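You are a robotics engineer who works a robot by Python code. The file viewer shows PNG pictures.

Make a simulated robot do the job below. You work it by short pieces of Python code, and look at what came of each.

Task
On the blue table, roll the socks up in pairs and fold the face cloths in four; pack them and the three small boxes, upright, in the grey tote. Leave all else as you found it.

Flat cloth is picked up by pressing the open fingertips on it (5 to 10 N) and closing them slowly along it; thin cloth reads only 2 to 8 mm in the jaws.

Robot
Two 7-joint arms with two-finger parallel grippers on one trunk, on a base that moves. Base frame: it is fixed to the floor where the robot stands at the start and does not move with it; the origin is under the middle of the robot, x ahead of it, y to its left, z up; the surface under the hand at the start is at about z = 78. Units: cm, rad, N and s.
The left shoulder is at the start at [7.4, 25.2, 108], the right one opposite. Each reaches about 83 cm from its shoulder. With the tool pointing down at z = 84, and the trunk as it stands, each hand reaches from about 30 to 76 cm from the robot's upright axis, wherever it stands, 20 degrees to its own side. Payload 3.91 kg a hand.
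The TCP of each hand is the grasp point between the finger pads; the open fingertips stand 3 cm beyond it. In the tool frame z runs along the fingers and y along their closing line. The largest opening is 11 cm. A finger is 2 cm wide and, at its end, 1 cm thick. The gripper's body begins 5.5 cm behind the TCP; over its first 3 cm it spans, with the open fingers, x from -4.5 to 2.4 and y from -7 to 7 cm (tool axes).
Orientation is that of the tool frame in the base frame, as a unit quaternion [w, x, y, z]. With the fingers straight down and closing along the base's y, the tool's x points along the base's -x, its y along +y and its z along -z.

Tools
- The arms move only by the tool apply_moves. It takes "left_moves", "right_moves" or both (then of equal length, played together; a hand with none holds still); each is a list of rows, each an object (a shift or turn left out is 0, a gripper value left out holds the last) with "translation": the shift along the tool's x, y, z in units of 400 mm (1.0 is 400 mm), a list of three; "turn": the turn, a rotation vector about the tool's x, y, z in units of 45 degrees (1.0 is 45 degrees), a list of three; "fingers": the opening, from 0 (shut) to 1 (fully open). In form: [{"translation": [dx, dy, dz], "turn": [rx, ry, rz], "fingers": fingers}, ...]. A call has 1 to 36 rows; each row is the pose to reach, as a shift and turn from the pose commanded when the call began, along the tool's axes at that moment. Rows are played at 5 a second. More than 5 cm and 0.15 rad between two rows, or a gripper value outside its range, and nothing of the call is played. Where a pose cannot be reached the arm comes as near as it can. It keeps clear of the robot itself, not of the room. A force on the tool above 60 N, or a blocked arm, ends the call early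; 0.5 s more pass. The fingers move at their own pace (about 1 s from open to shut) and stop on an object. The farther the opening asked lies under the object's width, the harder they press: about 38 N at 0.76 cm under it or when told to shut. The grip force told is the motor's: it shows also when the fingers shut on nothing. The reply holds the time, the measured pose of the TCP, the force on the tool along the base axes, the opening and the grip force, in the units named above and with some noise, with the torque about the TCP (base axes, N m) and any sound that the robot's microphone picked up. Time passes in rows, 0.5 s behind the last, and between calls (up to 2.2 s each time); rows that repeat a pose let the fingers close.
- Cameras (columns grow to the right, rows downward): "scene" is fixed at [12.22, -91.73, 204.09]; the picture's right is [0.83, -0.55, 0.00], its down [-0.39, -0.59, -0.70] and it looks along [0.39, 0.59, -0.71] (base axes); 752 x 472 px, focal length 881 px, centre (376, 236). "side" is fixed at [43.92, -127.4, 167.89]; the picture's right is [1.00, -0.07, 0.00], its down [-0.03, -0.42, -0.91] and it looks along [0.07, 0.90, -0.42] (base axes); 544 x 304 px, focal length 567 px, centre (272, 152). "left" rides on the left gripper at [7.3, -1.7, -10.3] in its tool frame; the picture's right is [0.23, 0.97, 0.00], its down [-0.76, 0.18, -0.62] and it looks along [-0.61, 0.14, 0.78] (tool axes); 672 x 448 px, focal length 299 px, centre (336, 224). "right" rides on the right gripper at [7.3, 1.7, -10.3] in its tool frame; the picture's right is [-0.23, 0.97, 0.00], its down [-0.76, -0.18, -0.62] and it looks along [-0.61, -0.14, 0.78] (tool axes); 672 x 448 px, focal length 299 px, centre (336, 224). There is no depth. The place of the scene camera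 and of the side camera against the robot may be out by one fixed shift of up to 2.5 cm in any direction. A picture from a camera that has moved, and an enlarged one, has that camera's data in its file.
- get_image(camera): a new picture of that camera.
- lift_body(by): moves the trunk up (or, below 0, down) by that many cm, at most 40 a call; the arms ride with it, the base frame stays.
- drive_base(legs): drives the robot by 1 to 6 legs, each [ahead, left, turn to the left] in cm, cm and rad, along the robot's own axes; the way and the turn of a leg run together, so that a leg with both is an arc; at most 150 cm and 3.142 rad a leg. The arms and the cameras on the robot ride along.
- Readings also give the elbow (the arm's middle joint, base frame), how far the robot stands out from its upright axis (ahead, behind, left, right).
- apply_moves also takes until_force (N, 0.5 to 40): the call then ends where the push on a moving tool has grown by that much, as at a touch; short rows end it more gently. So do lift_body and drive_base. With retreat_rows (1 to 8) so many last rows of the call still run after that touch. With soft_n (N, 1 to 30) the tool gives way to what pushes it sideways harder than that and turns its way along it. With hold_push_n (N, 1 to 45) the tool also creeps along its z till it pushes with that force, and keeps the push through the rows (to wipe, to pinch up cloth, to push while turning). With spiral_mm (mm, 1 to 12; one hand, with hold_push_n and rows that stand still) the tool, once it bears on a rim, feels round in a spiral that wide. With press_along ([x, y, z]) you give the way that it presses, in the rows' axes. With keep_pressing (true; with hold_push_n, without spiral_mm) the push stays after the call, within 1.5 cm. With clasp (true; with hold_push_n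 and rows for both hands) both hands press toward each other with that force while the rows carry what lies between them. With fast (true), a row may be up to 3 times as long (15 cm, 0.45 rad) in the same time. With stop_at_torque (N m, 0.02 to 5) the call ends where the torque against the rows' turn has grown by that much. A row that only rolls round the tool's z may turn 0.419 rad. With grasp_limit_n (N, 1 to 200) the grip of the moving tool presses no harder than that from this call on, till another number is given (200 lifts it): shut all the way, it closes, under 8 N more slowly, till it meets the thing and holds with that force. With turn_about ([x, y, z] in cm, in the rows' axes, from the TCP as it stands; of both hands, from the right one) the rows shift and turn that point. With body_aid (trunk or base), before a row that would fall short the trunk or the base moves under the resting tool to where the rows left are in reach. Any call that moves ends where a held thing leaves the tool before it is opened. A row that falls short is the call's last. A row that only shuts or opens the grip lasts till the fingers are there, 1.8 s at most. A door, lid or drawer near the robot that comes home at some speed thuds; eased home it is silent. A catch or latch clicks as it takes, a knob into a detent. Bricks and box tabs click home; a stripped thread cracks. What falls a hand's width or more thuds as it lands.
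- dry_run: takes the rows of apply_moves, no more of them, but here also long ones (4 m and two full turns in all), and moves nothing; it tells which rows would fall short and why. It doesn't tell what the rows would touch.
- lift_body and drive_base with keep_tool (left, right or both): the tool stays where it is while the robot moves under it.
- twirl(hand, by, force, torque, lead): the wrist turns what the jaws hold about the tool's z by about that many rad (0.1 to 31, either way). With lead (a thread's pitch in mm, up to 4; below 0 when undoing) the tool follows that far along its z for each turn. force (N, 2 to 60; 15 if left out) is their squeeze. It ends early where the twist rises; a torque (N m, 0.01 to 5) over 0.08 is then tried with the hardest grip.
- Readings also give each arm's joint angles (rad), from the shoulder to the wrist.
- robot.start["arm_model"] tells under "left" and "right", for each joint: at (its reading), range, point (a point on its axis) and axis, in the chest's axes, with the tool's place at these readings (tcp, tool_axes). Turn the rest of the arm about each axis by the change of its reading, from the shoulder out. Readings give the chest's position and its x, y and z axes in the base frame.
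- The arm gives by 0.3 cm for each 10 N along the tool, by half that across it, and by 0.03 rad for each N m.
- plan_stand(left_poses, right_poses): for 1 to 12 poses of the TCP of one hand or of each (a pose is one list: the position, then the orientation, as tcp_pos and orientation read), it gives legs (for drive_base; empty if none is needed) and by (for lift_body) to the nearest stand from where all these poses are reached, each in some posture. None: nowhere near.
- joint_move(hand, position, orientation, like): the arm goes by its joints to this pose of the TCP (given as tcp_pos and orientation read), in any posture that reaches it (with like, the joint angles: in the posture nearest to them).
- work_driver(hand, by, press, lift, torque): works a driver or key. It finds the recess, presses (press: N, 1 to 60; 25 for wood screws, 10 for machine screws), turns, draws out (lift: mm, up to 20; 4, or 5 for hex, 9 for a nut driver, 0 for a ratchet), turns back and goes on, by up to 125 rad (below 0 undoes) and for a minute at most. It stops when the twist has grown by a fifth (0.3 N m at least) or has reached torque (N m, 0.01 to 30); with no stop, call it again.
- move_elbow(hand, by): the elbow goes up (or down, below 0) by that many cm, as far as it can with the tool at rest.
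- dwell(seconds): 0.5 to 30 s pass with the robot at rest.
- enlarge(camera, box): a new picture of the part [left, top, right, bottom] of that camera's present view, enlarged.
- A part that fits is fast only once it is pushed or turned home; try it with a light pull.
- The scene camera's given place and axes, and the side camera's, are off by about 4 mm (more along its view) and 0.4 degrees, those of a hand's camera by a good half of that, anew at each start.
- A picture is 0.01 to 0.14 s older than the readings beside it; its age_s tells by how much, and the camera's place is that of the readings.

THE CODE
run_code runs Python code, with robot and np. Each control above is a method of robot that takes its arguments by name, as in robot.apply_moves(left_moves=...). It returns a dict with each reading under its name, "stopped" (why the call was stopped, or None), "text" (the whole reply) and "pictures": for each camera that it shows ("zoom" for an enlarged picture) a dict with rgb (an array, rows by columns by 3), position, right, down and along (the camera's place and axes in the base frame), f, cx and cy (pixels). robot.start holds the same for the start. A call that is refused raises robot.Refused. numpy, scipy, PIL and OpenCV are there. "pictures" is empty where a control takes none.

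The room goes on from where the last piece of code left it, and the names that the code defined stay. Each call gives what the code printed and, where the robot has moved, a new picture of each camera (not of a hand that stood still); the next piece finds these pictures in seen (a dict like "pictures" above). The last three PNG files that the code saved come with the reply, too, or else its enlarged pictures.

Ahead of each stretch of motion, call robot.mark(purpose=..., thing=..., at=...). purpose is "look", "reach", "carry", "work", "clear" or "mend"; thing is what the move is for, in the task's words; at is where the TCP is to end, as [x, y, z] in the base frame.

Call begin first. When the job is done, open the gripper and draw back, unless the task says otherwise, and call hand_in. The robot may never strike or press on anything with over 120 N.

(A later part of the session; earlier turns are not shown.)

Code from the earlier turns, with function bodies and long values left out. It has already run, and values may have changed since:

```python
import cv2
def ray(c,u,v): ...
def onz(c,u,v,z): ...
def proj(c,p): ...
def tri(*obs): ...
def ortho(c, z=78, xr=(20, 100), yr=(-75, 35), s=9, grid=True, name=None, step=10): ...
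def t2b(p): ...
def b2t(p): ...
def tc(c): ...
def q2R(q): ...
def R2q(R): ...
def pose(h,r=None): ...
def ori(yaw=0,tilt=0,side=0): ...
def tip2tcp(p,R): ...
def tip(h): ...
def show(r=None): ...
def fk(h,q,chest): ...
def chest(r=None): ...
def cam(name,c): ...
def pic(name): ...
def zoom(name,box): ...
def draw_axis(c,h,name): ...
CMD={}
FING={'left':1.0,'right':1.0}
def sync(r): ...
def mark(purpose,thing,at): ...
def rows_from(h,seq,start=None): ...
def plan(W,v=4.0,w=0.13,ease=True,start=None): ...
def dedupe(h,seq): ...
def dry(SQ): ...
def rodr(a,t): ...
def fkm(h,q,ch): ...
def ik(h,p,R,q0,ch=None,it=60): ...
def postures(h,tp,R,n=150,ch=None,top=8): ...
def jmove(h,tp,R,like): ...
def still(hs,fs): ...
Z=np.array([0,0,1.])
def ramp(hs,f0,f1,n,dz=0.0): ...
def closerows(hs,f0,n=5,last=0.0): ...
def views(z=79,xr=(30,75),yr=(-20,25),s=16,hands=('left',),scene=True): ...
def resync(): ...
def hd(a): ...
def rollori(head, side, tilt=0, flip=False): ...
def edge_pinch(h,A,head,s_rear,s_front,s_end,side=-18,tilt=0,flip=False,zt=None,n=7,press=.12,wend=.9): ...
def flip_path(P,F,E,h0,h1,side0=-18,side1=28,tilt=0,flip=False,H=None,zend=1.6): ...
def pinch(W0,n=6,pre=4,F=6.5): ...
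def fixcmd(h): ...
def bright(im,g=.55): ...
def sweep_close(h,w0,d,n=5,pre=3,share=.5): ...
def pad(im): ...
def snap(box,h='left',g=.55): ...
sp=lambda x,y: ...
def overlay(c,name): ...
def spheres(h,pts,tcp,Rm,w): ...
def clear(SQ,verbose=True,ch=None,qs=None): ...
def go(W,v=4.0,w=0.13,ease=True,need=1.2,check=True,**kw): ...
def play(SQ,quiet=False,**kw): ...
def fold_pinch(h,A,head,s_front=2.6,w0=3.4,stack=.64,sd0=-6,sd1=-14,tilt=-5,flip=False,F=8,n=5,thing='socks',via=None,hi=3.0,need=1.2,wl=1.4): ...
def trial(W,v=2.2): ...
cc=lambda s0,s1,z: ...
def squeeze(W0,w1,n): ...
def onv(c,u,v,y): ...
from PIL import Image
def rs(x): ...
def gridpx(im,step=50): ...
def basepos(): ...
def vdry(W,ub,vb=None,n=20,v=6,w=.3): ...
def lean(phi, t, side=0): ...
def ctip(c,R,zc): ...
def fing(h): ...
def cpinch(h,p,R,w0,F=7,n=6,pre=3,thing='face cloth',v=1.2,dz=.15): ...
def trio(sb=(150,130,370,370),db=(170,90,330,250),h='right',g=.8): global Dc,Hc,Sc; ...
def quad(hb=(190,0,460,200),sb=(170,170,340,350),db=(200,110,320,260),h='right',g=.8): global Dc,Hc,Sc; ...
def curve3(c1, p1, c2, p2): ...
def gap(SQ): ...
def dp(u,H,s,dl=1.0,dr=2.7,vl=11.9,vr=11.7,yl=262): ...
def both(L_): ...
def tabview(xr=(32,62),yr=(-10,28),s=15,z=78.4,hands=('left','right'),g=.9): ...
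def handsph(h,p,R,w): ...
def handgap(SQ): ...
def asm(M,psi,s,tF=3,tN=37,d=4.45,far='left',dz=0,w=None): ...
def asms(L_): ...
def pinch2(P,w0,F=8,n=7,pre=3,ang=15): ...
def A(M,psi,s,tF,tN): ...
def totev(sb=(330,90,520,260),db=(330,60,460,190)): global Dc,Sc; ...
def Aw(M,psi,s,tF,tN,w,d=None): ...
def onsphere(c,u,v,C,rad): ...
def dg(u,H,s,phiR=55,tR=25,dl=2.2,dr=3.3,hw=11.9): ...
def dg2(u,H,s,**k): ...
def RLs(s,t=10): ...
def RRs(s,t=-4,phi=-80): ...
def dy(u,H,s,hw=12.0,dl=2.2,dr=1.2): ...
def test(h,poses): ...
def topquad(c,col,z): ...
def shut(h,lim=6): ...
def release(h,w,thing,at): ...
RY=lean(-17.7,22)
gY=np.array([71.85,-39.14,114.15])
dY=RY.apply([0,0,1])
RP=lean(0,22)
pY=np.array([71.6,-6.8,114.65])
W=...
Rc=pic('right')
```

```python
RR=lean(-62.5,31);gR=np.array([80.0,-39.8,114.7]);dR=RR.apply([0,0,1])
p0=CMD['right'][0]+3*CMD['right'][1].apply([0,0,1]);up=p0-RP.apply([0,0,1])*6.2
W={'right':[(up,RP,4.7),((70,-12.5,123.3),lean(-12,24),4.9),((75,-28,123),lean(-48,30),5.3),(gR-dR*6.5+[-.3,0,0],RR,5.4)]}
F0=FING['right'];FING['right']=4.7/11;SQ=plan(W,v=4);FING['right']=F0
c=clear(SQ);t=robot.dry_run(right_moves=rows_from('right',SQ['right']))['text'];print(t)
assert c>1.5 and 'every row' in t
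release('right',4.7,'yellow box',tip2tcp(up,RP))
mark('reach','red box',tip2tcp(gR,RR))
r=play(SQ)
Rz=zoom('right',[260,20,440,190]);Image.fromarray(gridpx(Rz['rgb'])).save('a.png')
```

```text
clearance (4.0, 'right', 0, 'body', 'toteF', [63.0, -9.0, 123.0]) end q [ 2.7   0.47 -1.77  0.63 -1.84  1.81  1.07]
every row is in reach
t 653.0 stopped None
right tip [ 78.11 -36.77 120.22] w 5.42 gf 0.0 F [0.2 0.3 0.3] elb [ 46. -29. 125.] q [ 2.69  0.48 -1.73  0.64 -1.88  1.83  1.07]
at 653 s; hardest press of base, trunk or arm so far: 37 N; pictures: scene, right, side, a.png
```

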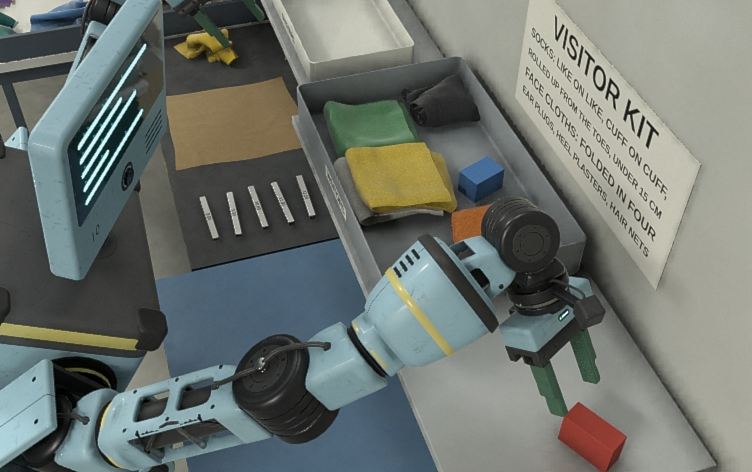

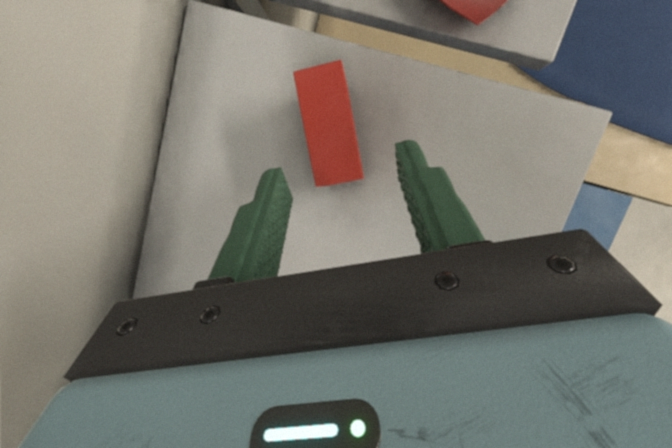

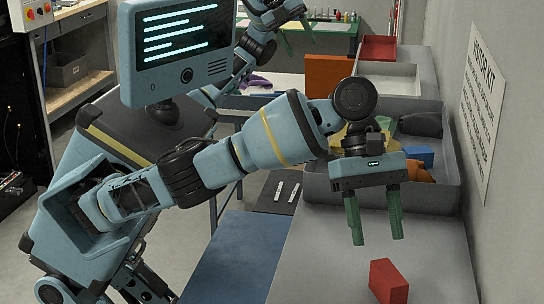

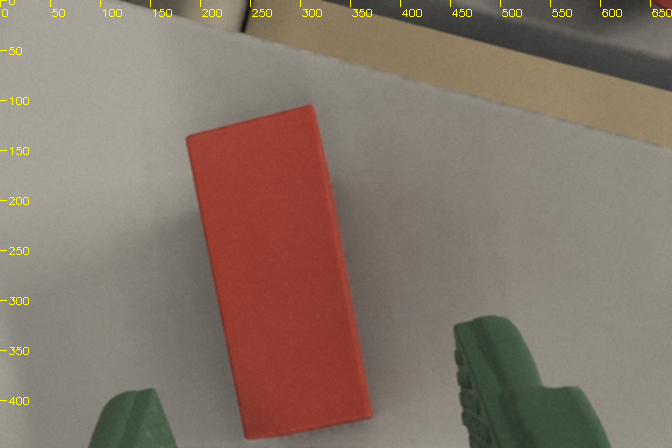

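```python
px=[(246,439),(186,137),(313,104),(372,417)]
for z in (116.8,117.1,117.4):
    P=np.array([onz(Rz,*p,z) for p in px]);e1=(P[1]-P[0]+P[2]-P[3])/2;e2=(P[3]-P[0]+P[2]-P[1])/2
    print(z,P.mean(0).round(2),np.linalg.norm(e1).round(2),np.degrees(np.arctan2(e1[1],e1[0])).round(1),np.linalg.norm(e2).round(2),np.degrees(np.arctan2(e2[1],e2[0])).round(1))
```

```text
116.8 [ 79.75 -39.31 116.8 ] 6.94 -62.5 2.97 -153.2
117.1 [ 79.69 -39.27 117.1 ] 6.82 -62.5 2.93 -153.2
117.4 [ 79.64 -39.23 117.4 ] 6.71 -62.5 2.88 -153.2
at 653 s; hardest press of base, trunk or arm so far: 37 N; pictures: none, as the robot has not moved
```

```python
RR=lean(-62.6,31);gR=np.array([80.0,-39.88,114.65]);dR=RR.apply([0,0,1])
mark('reach','red box',tip2tcp(gR,RR))
r=go({'right':[(gR-dR*3.5,RR,5.1),(gR,RR,4.5)]},v=2.2,need=1.0,quiet=True)
r=shut('right')
```

```text
t 656.4 stopped None
right tip [ 80.05 -39.84 114.63] w 2.9 gf 7.8 F [0.2 0.4 0.1] elb [ 46. -31. 122.] q [ 2.6   0.54 -1.73  0.67 -1.89  1.72  1.08]
at 656 s; hardest press of base, trunk or arm so far: 37 N; pictures: scene, right, side
```

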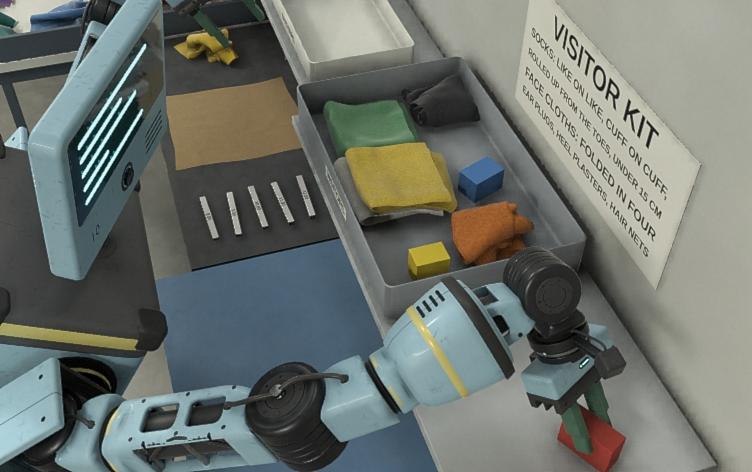

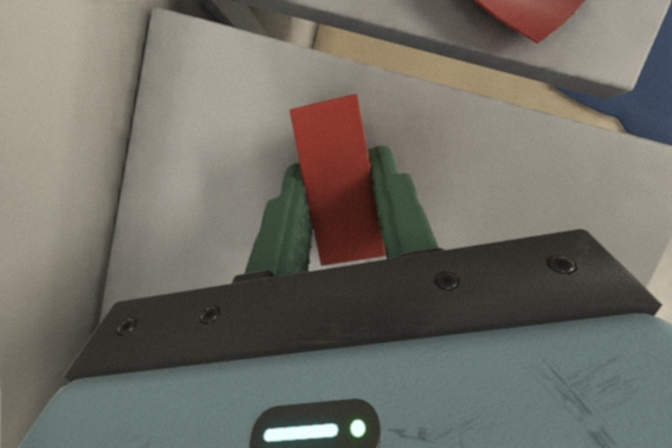

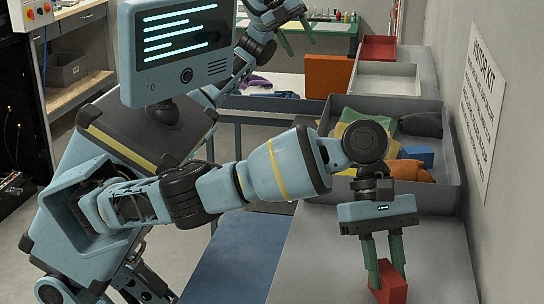

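```python
RP=lean(0,31);pR=np.array([72.2,-0.5,115.15])
W={'right':[((78.8,-38.3,119),lean(-60,31),None),((75.5,-28,123.4),lean(-42,31),None),((72.2,-8,124),lean(-7,31),None),(pR+Z*5.8,RP,None)]}
mark('carry','red box',tip2tcp(pR,RP))
r=go(W,v=3.5,need=1.5)
Rc=pic('right');Image.fromarray(ortho(Rc,z=117,xr=(58,86),yr=(-16,12),s=20,step=2)).save('a.png')
```

```text
t 659.7 stopped None
right tip [ 72.2   -0.45 120.99] w 2.94 gf 7.6 F [0.5 0.  0.3] elb [ 46. -24. 127.] q [ 2.72  0.34 -1.48  1.32 -1.54  1.69  0.98]
at 660 s; hardest press of base, trunk or arm so far: 37 N; pictures: scene, right, side, a.png
```

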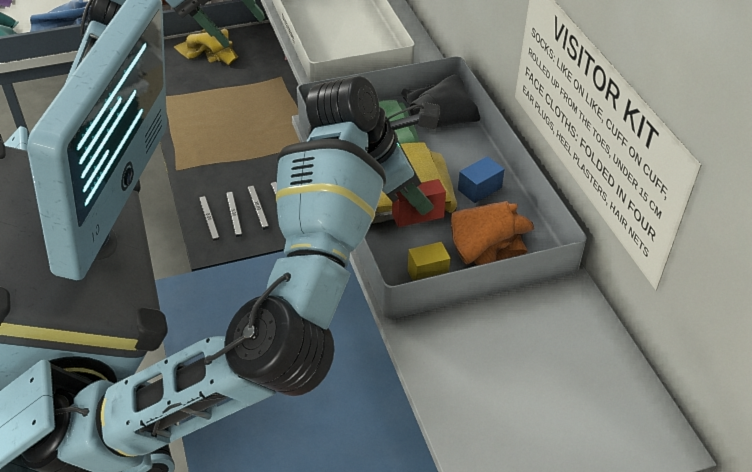

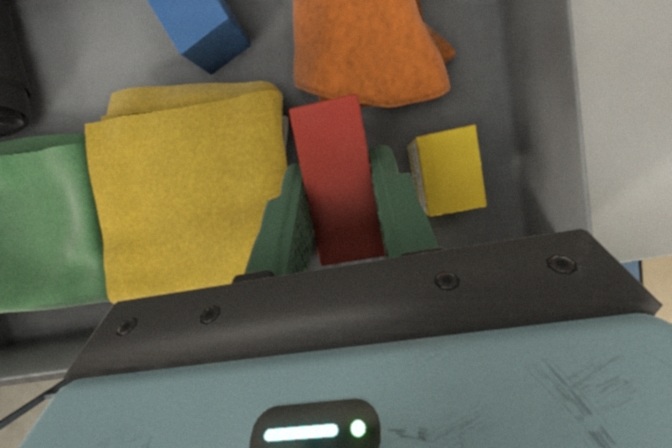

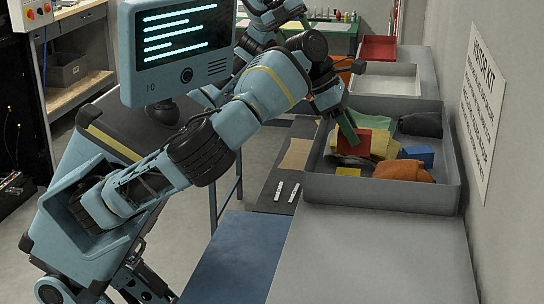

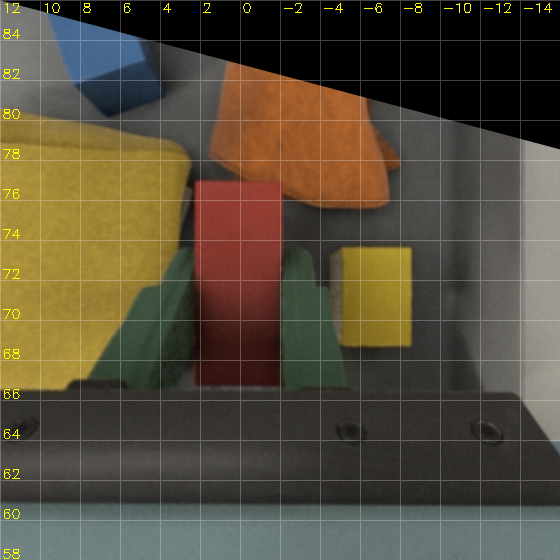

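```python
pR=np.array([71.8,-0.75,115.15])
mark('carry','red box',tip2tcp(pR,RP))
r=go({'right':[(pR+Z*3.5,RP,None),(pR+Z*.5,RP,None)]},v=2.0,need=1.0,quiet=True)
r=go({'right':[(pR-Z*.5,RP,None)]},v=.25,need=.7,until_force=3,ease=False)
```

```text
["stopped in row 4 (right hand): the force on the tool changed by as much as was asked; the commanded pose now lies on the row's line, as far along as the tool got"]
t 662.2 stopped stopped in row 4 (right hand): the force on the tool changed by as much as was asked; the commanded pose now lies on the row's line, as far along as the tool got
right tip [ 71.85  -0.7  115.09] w 2.94 gf 8.4 F [0.1 0.5 0.2] elb [ 47. -27. 124.] q [ 2.64  0.41 -1.51  1.51 -1.59  1.62  1.09]
at 662 s; hardest press of base, trunk or arm so far: 37 N; pictures: scene, right, side
```

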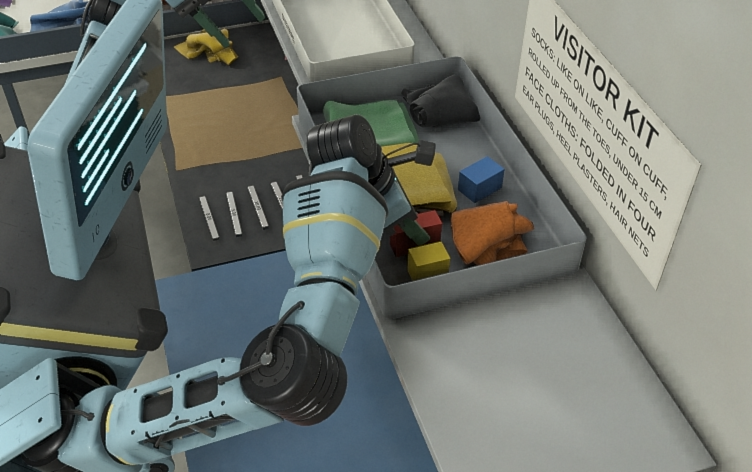

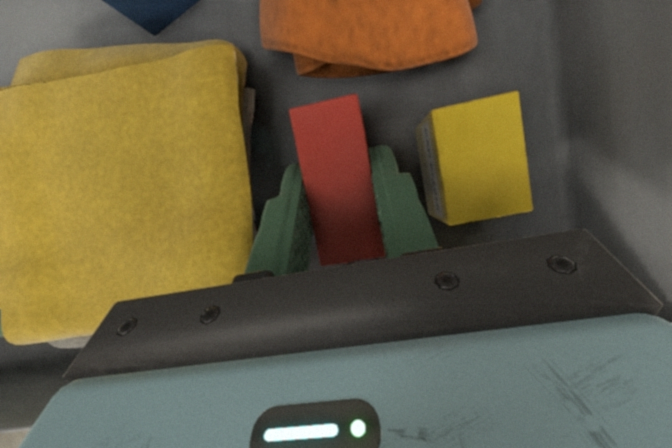

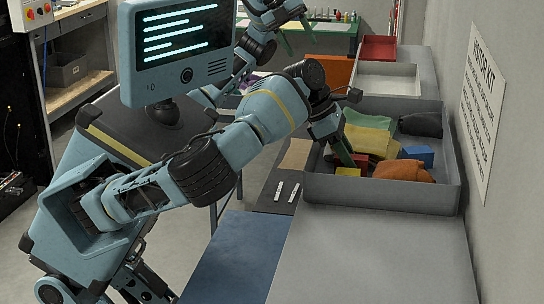

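```python
p0=CMD['right'][0]+3*CMD['right'][1].apply([0,0,1]);up=p0-RP.apply([0,0,1])*4+Z*2
end=np.array([57,0,130.]);RE=lean(12,56)
W={'right':[(up,RP,3.9),((66,-.5,125.5),lean(4,39),5),(end,RE,8)]}
F0=FING['right'];FING['right']=3.9/11;SQ=plan(W,v=3.5);FING['right']=F0
c=clear(SQ);t=robot.dry_run(right_moves=rows_from('right',SQ['right']))['text'];print(t,handgap(SQ).min())
assert c>1.2 and 'every row' in t
release('right',3.9,'red box',tip2tcp(end,RE))
r=play(SQ)
totev(sb=(280,40,600,330),db=(295,80,470,225))
```

```text
clearance (3.0, 'right', 0, 'body', 'toteF', [63.0, 2.0, 122.0]) end q [ 2.92  0.59 -1.28  1.94 -1.58  1.64  1.21]
every row is in reach 26.7
t 664.9 stopped None
right tip [ 5.6960e+01 -1.0000e-02  1.2998e+02] w 8.01 gf 0.1 F [0.2 0.6 0.2] elb [ 41. -31. 129.] q [ 2.84  0.57 -1.18  1.94 -1.62  1.72  1.21]
at 665 s; hardest press of base, trunk or arm so far: 37 N; pictures: scene, right, side, b.png, c.png
```

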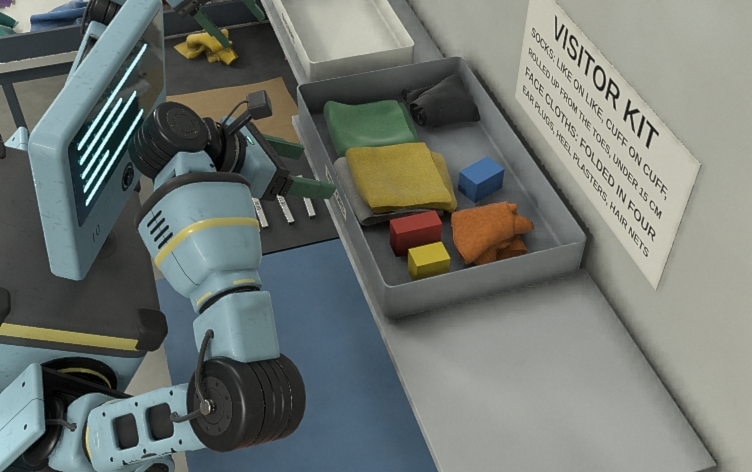

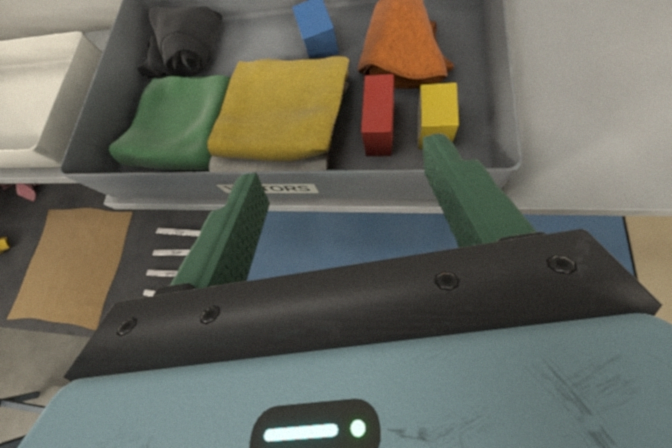

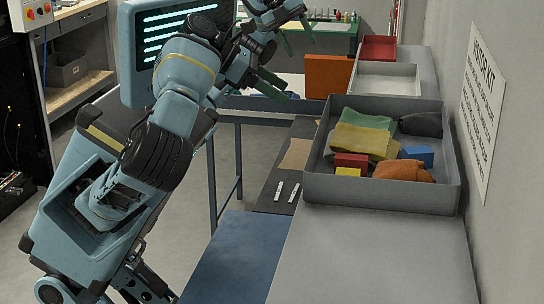

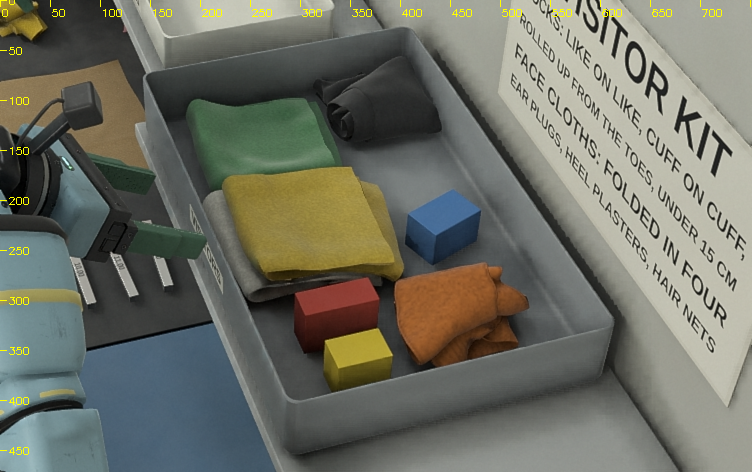

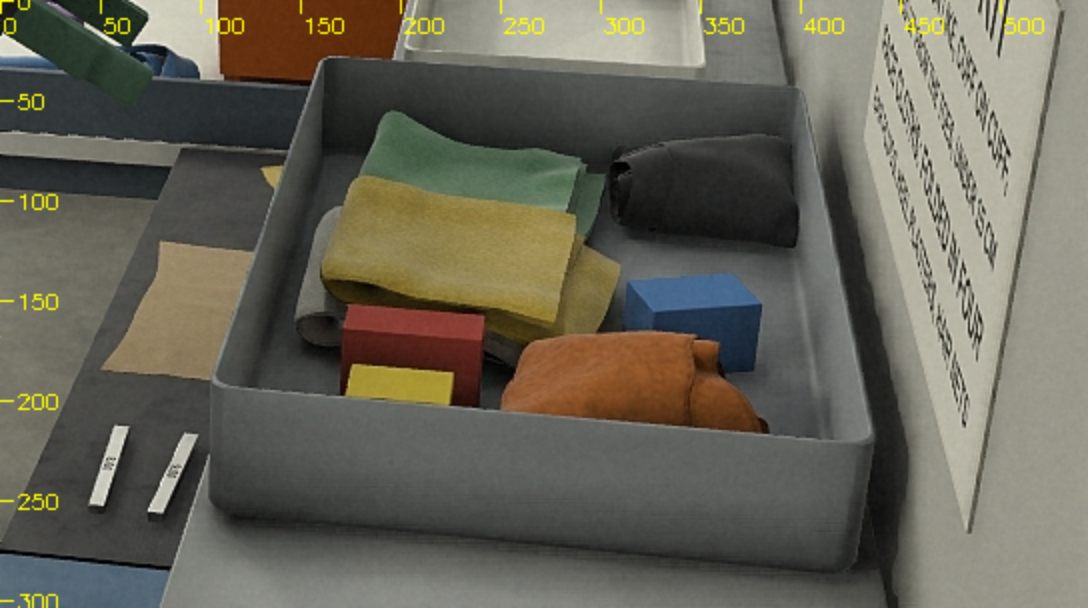

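```python
So=zoom('scene',[435,185,555,280]);Ro=zoom('right',[335,0,475,100]);Do=zoom('side',[365,145,445,195])
Image.fromarray(gridpx(bright(So['rgb'],.85))).save('a.png');Image.fromarray(gridpx(bright(Ro['rgb'],.85))).save('b.png');Image.fromarray(gridpx(bright(Do['rgb'],.85))).save('c.png')
```

```text
at 665 s; hardest press of base, trunk or arm so far: 37 N; pictures: a.png, b.png, c.png
```

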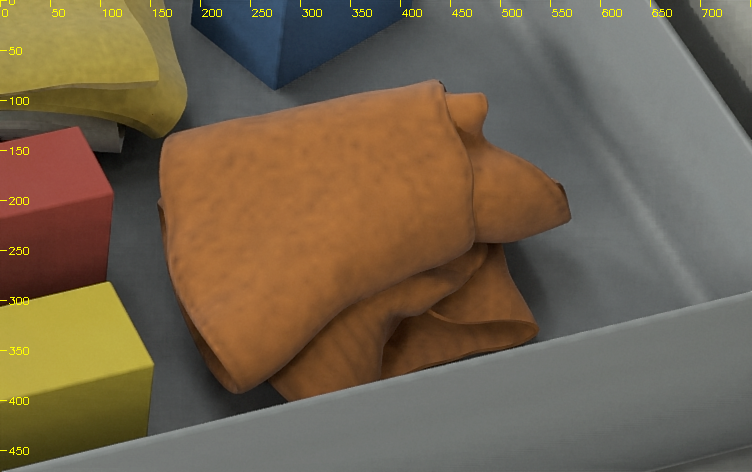

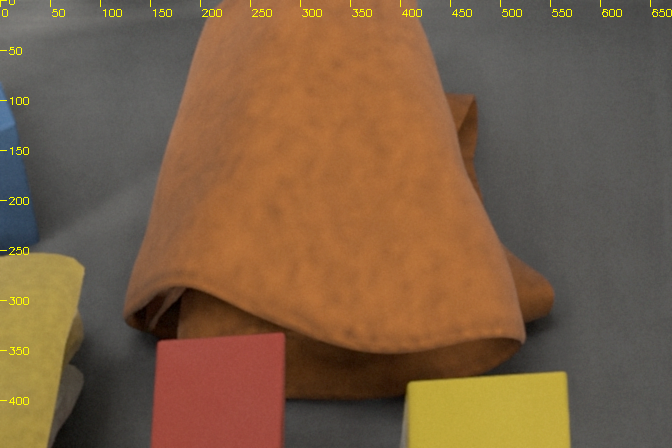

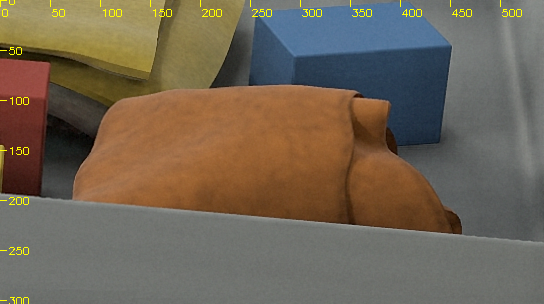

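```python
pts={'tip':tri((So,568,215),(Do,460,232))[0],'tip2':tri((So,560,187),(Do,452,212))[0],'nearR':tri((So,238,392),(Ro,524,342))[0],'nearL':tri((So,162,160),(Ro,125,318))[0],'backTop':tri((So,441,81),(Do,358,92))[0],'back2':tri((So,486,95),(Do,389,100))[0],'lowR':onz(So,538,328,113),'sideR':onz(Ro,554,298,113),'lowN':onz(Ro,320,398,112.6)}
for k,p in pts.items(): print(k,np.round(p,1))
P=np.array(list(pts.values()));D=np.linalg.norm(P[:,None]-P[None],axis=2);i,j=np.unravel_index(D.argmax(),D.shape);print('max',D.max().round(1),list(pts)[i],list(pts)[j])
Sk=zoom('scene',[390,60,500,140]);Rk=zoom('right',[115,0,245,95])
Image.fromarray(np.hstack([gridpx(bright(Sk['rgb'],.55))[:448],gridpx(bright(Rk['rgb'],.55))])).save('a.png')
now=robot.get_image(camera='scene')['pictures']['scene']['rgb'];Image.fromarray(np.hstack([robot.start['pictures']['scene']['rgb'],now])).save('b.png')
now=robot.get_image(camera='side')['pictures']['side']['rgb'];Image.fromarray(cv2.resize(np.hstack([robot.start['pictures']['side']['rgb'],now]),None,fx=1.5,fy=1.5)).save('c.png')
```

```text
tip [ 87.3  -4.8 115. ]
tip2 [ 87.1  -4.3 115.5]
nearR [ 75.9  -8.1 114.7]
nearL [ 77.5   1.8 114.5]
backTop [ 83.9  -2.1 118.5]
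back2 [ 84.8  -3.3 118.8]
lowR [ 85.5  -7.1 113. ]
sideR [ 79.   -9.1 113. ]
lowN [ 76.7  -3.1 112.6]
max 12.1 nearL lowR
at 665 s; hardest press of base, trunk or arm so far: 37 N; pictures: a.png, b.png, c.png
```

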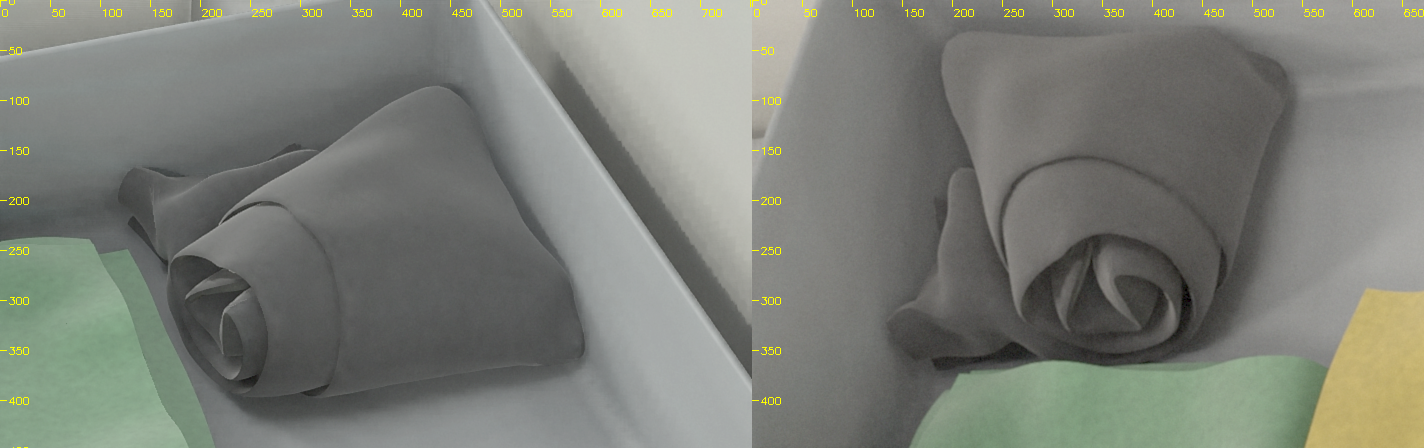

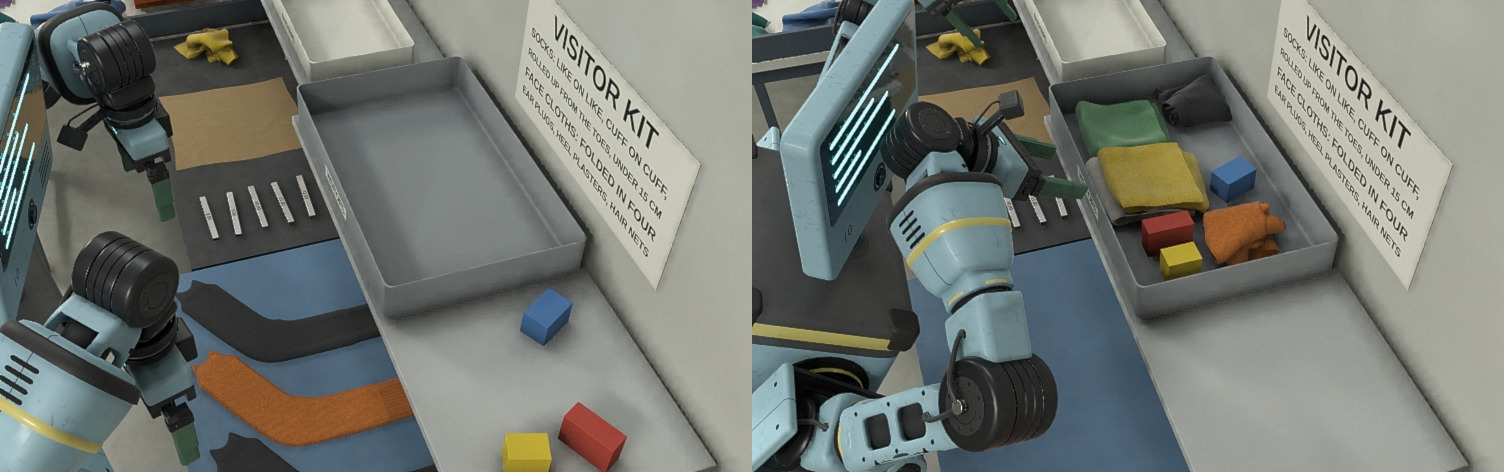

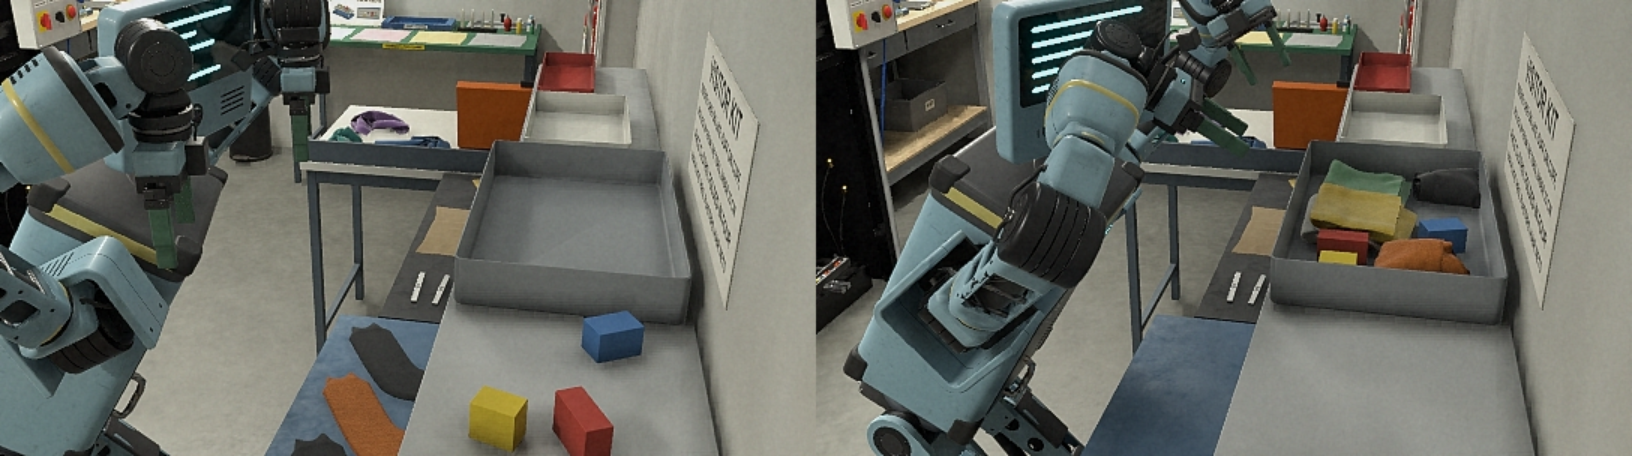

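```python
pts={'cuff':tri((Sk,122,185),(Rk,137,320))[0],'cuff2':tri((Sk,130,218),(Rk,182,362))[0],'farR':tri((Sk,584,352),(Rk,534,75))[0],'farTop':tri((Sk,437,88),(Rk,200,38))[0],'near':tri((Sk,245,392),(Rk,420,330))[0]}
for k,p in pts.items(): print(k,np.round(p,1))
P=np.array(list(pts.values()));D=np.linalg.norm(P[:,None]-P[None],axis=2);i,j=np.unravel_index(D.argmax(),D.shape);print('max',D.max().round(1),list(pts)[i],list(pts)[j])
Image.fromarray(np.hstack([robot.start['pictures'][h]['rgb'] for h in('left','right')])).save('a.png')
Image.fromarray(bright(np.hstack([pic(h)['rgb'] for h in('left','right')]),.8)).save('b.png')
```

```text
cuff [ 79.3  31.  116.5]
cuff2 [ 80.   31.8 114.4]
farR [ 90.4  22.6 113.8]
farTop [ 89.   31.3 117.3]
near [ 80.9  24.4 113.6]
max 14.1 cuff farR
at 665 s; hardest press of base, trunk or arm so far: 37 N; pictures: a.png, b.png
```

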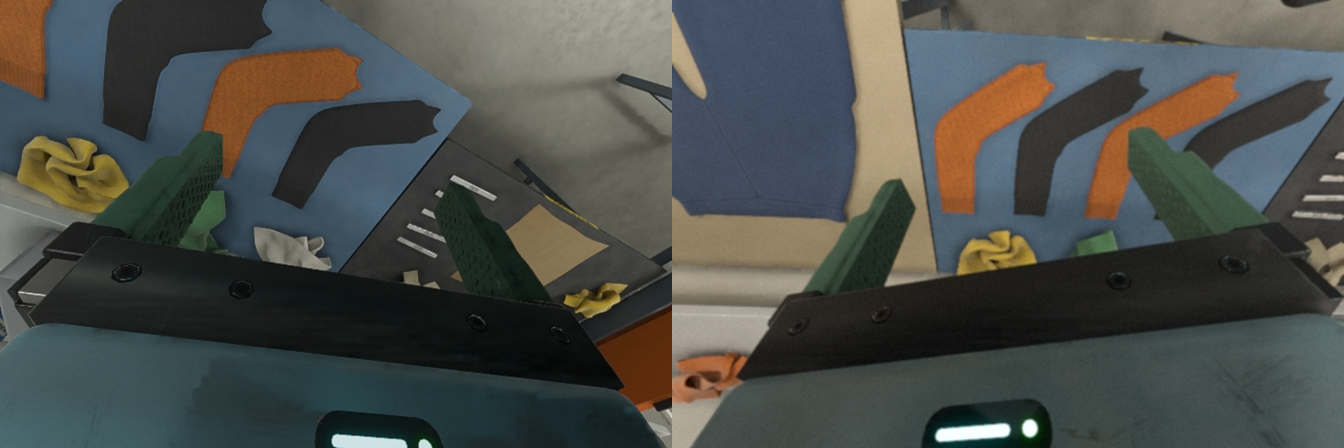

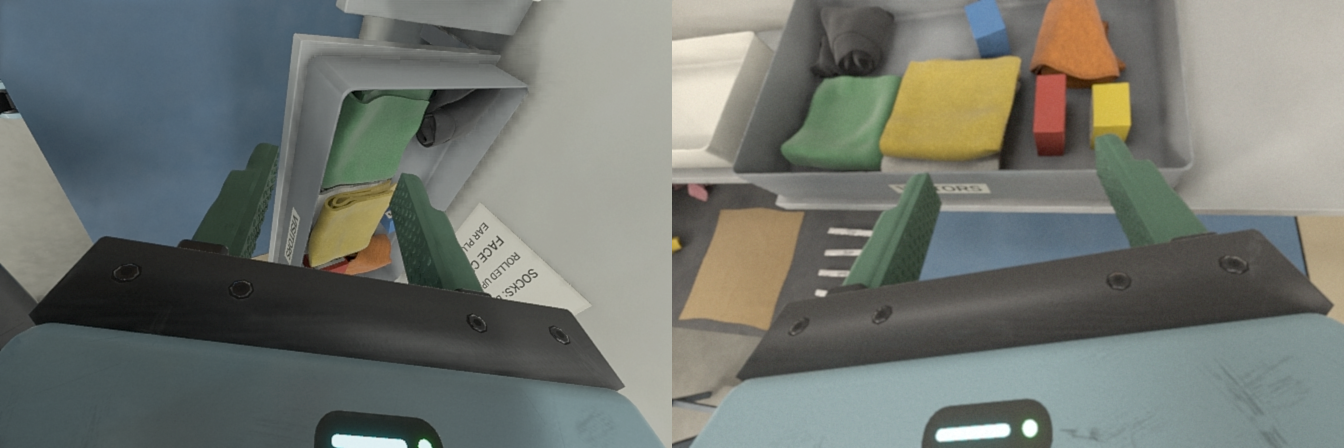

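Request:
hand_in()

```text
Handed in.
```

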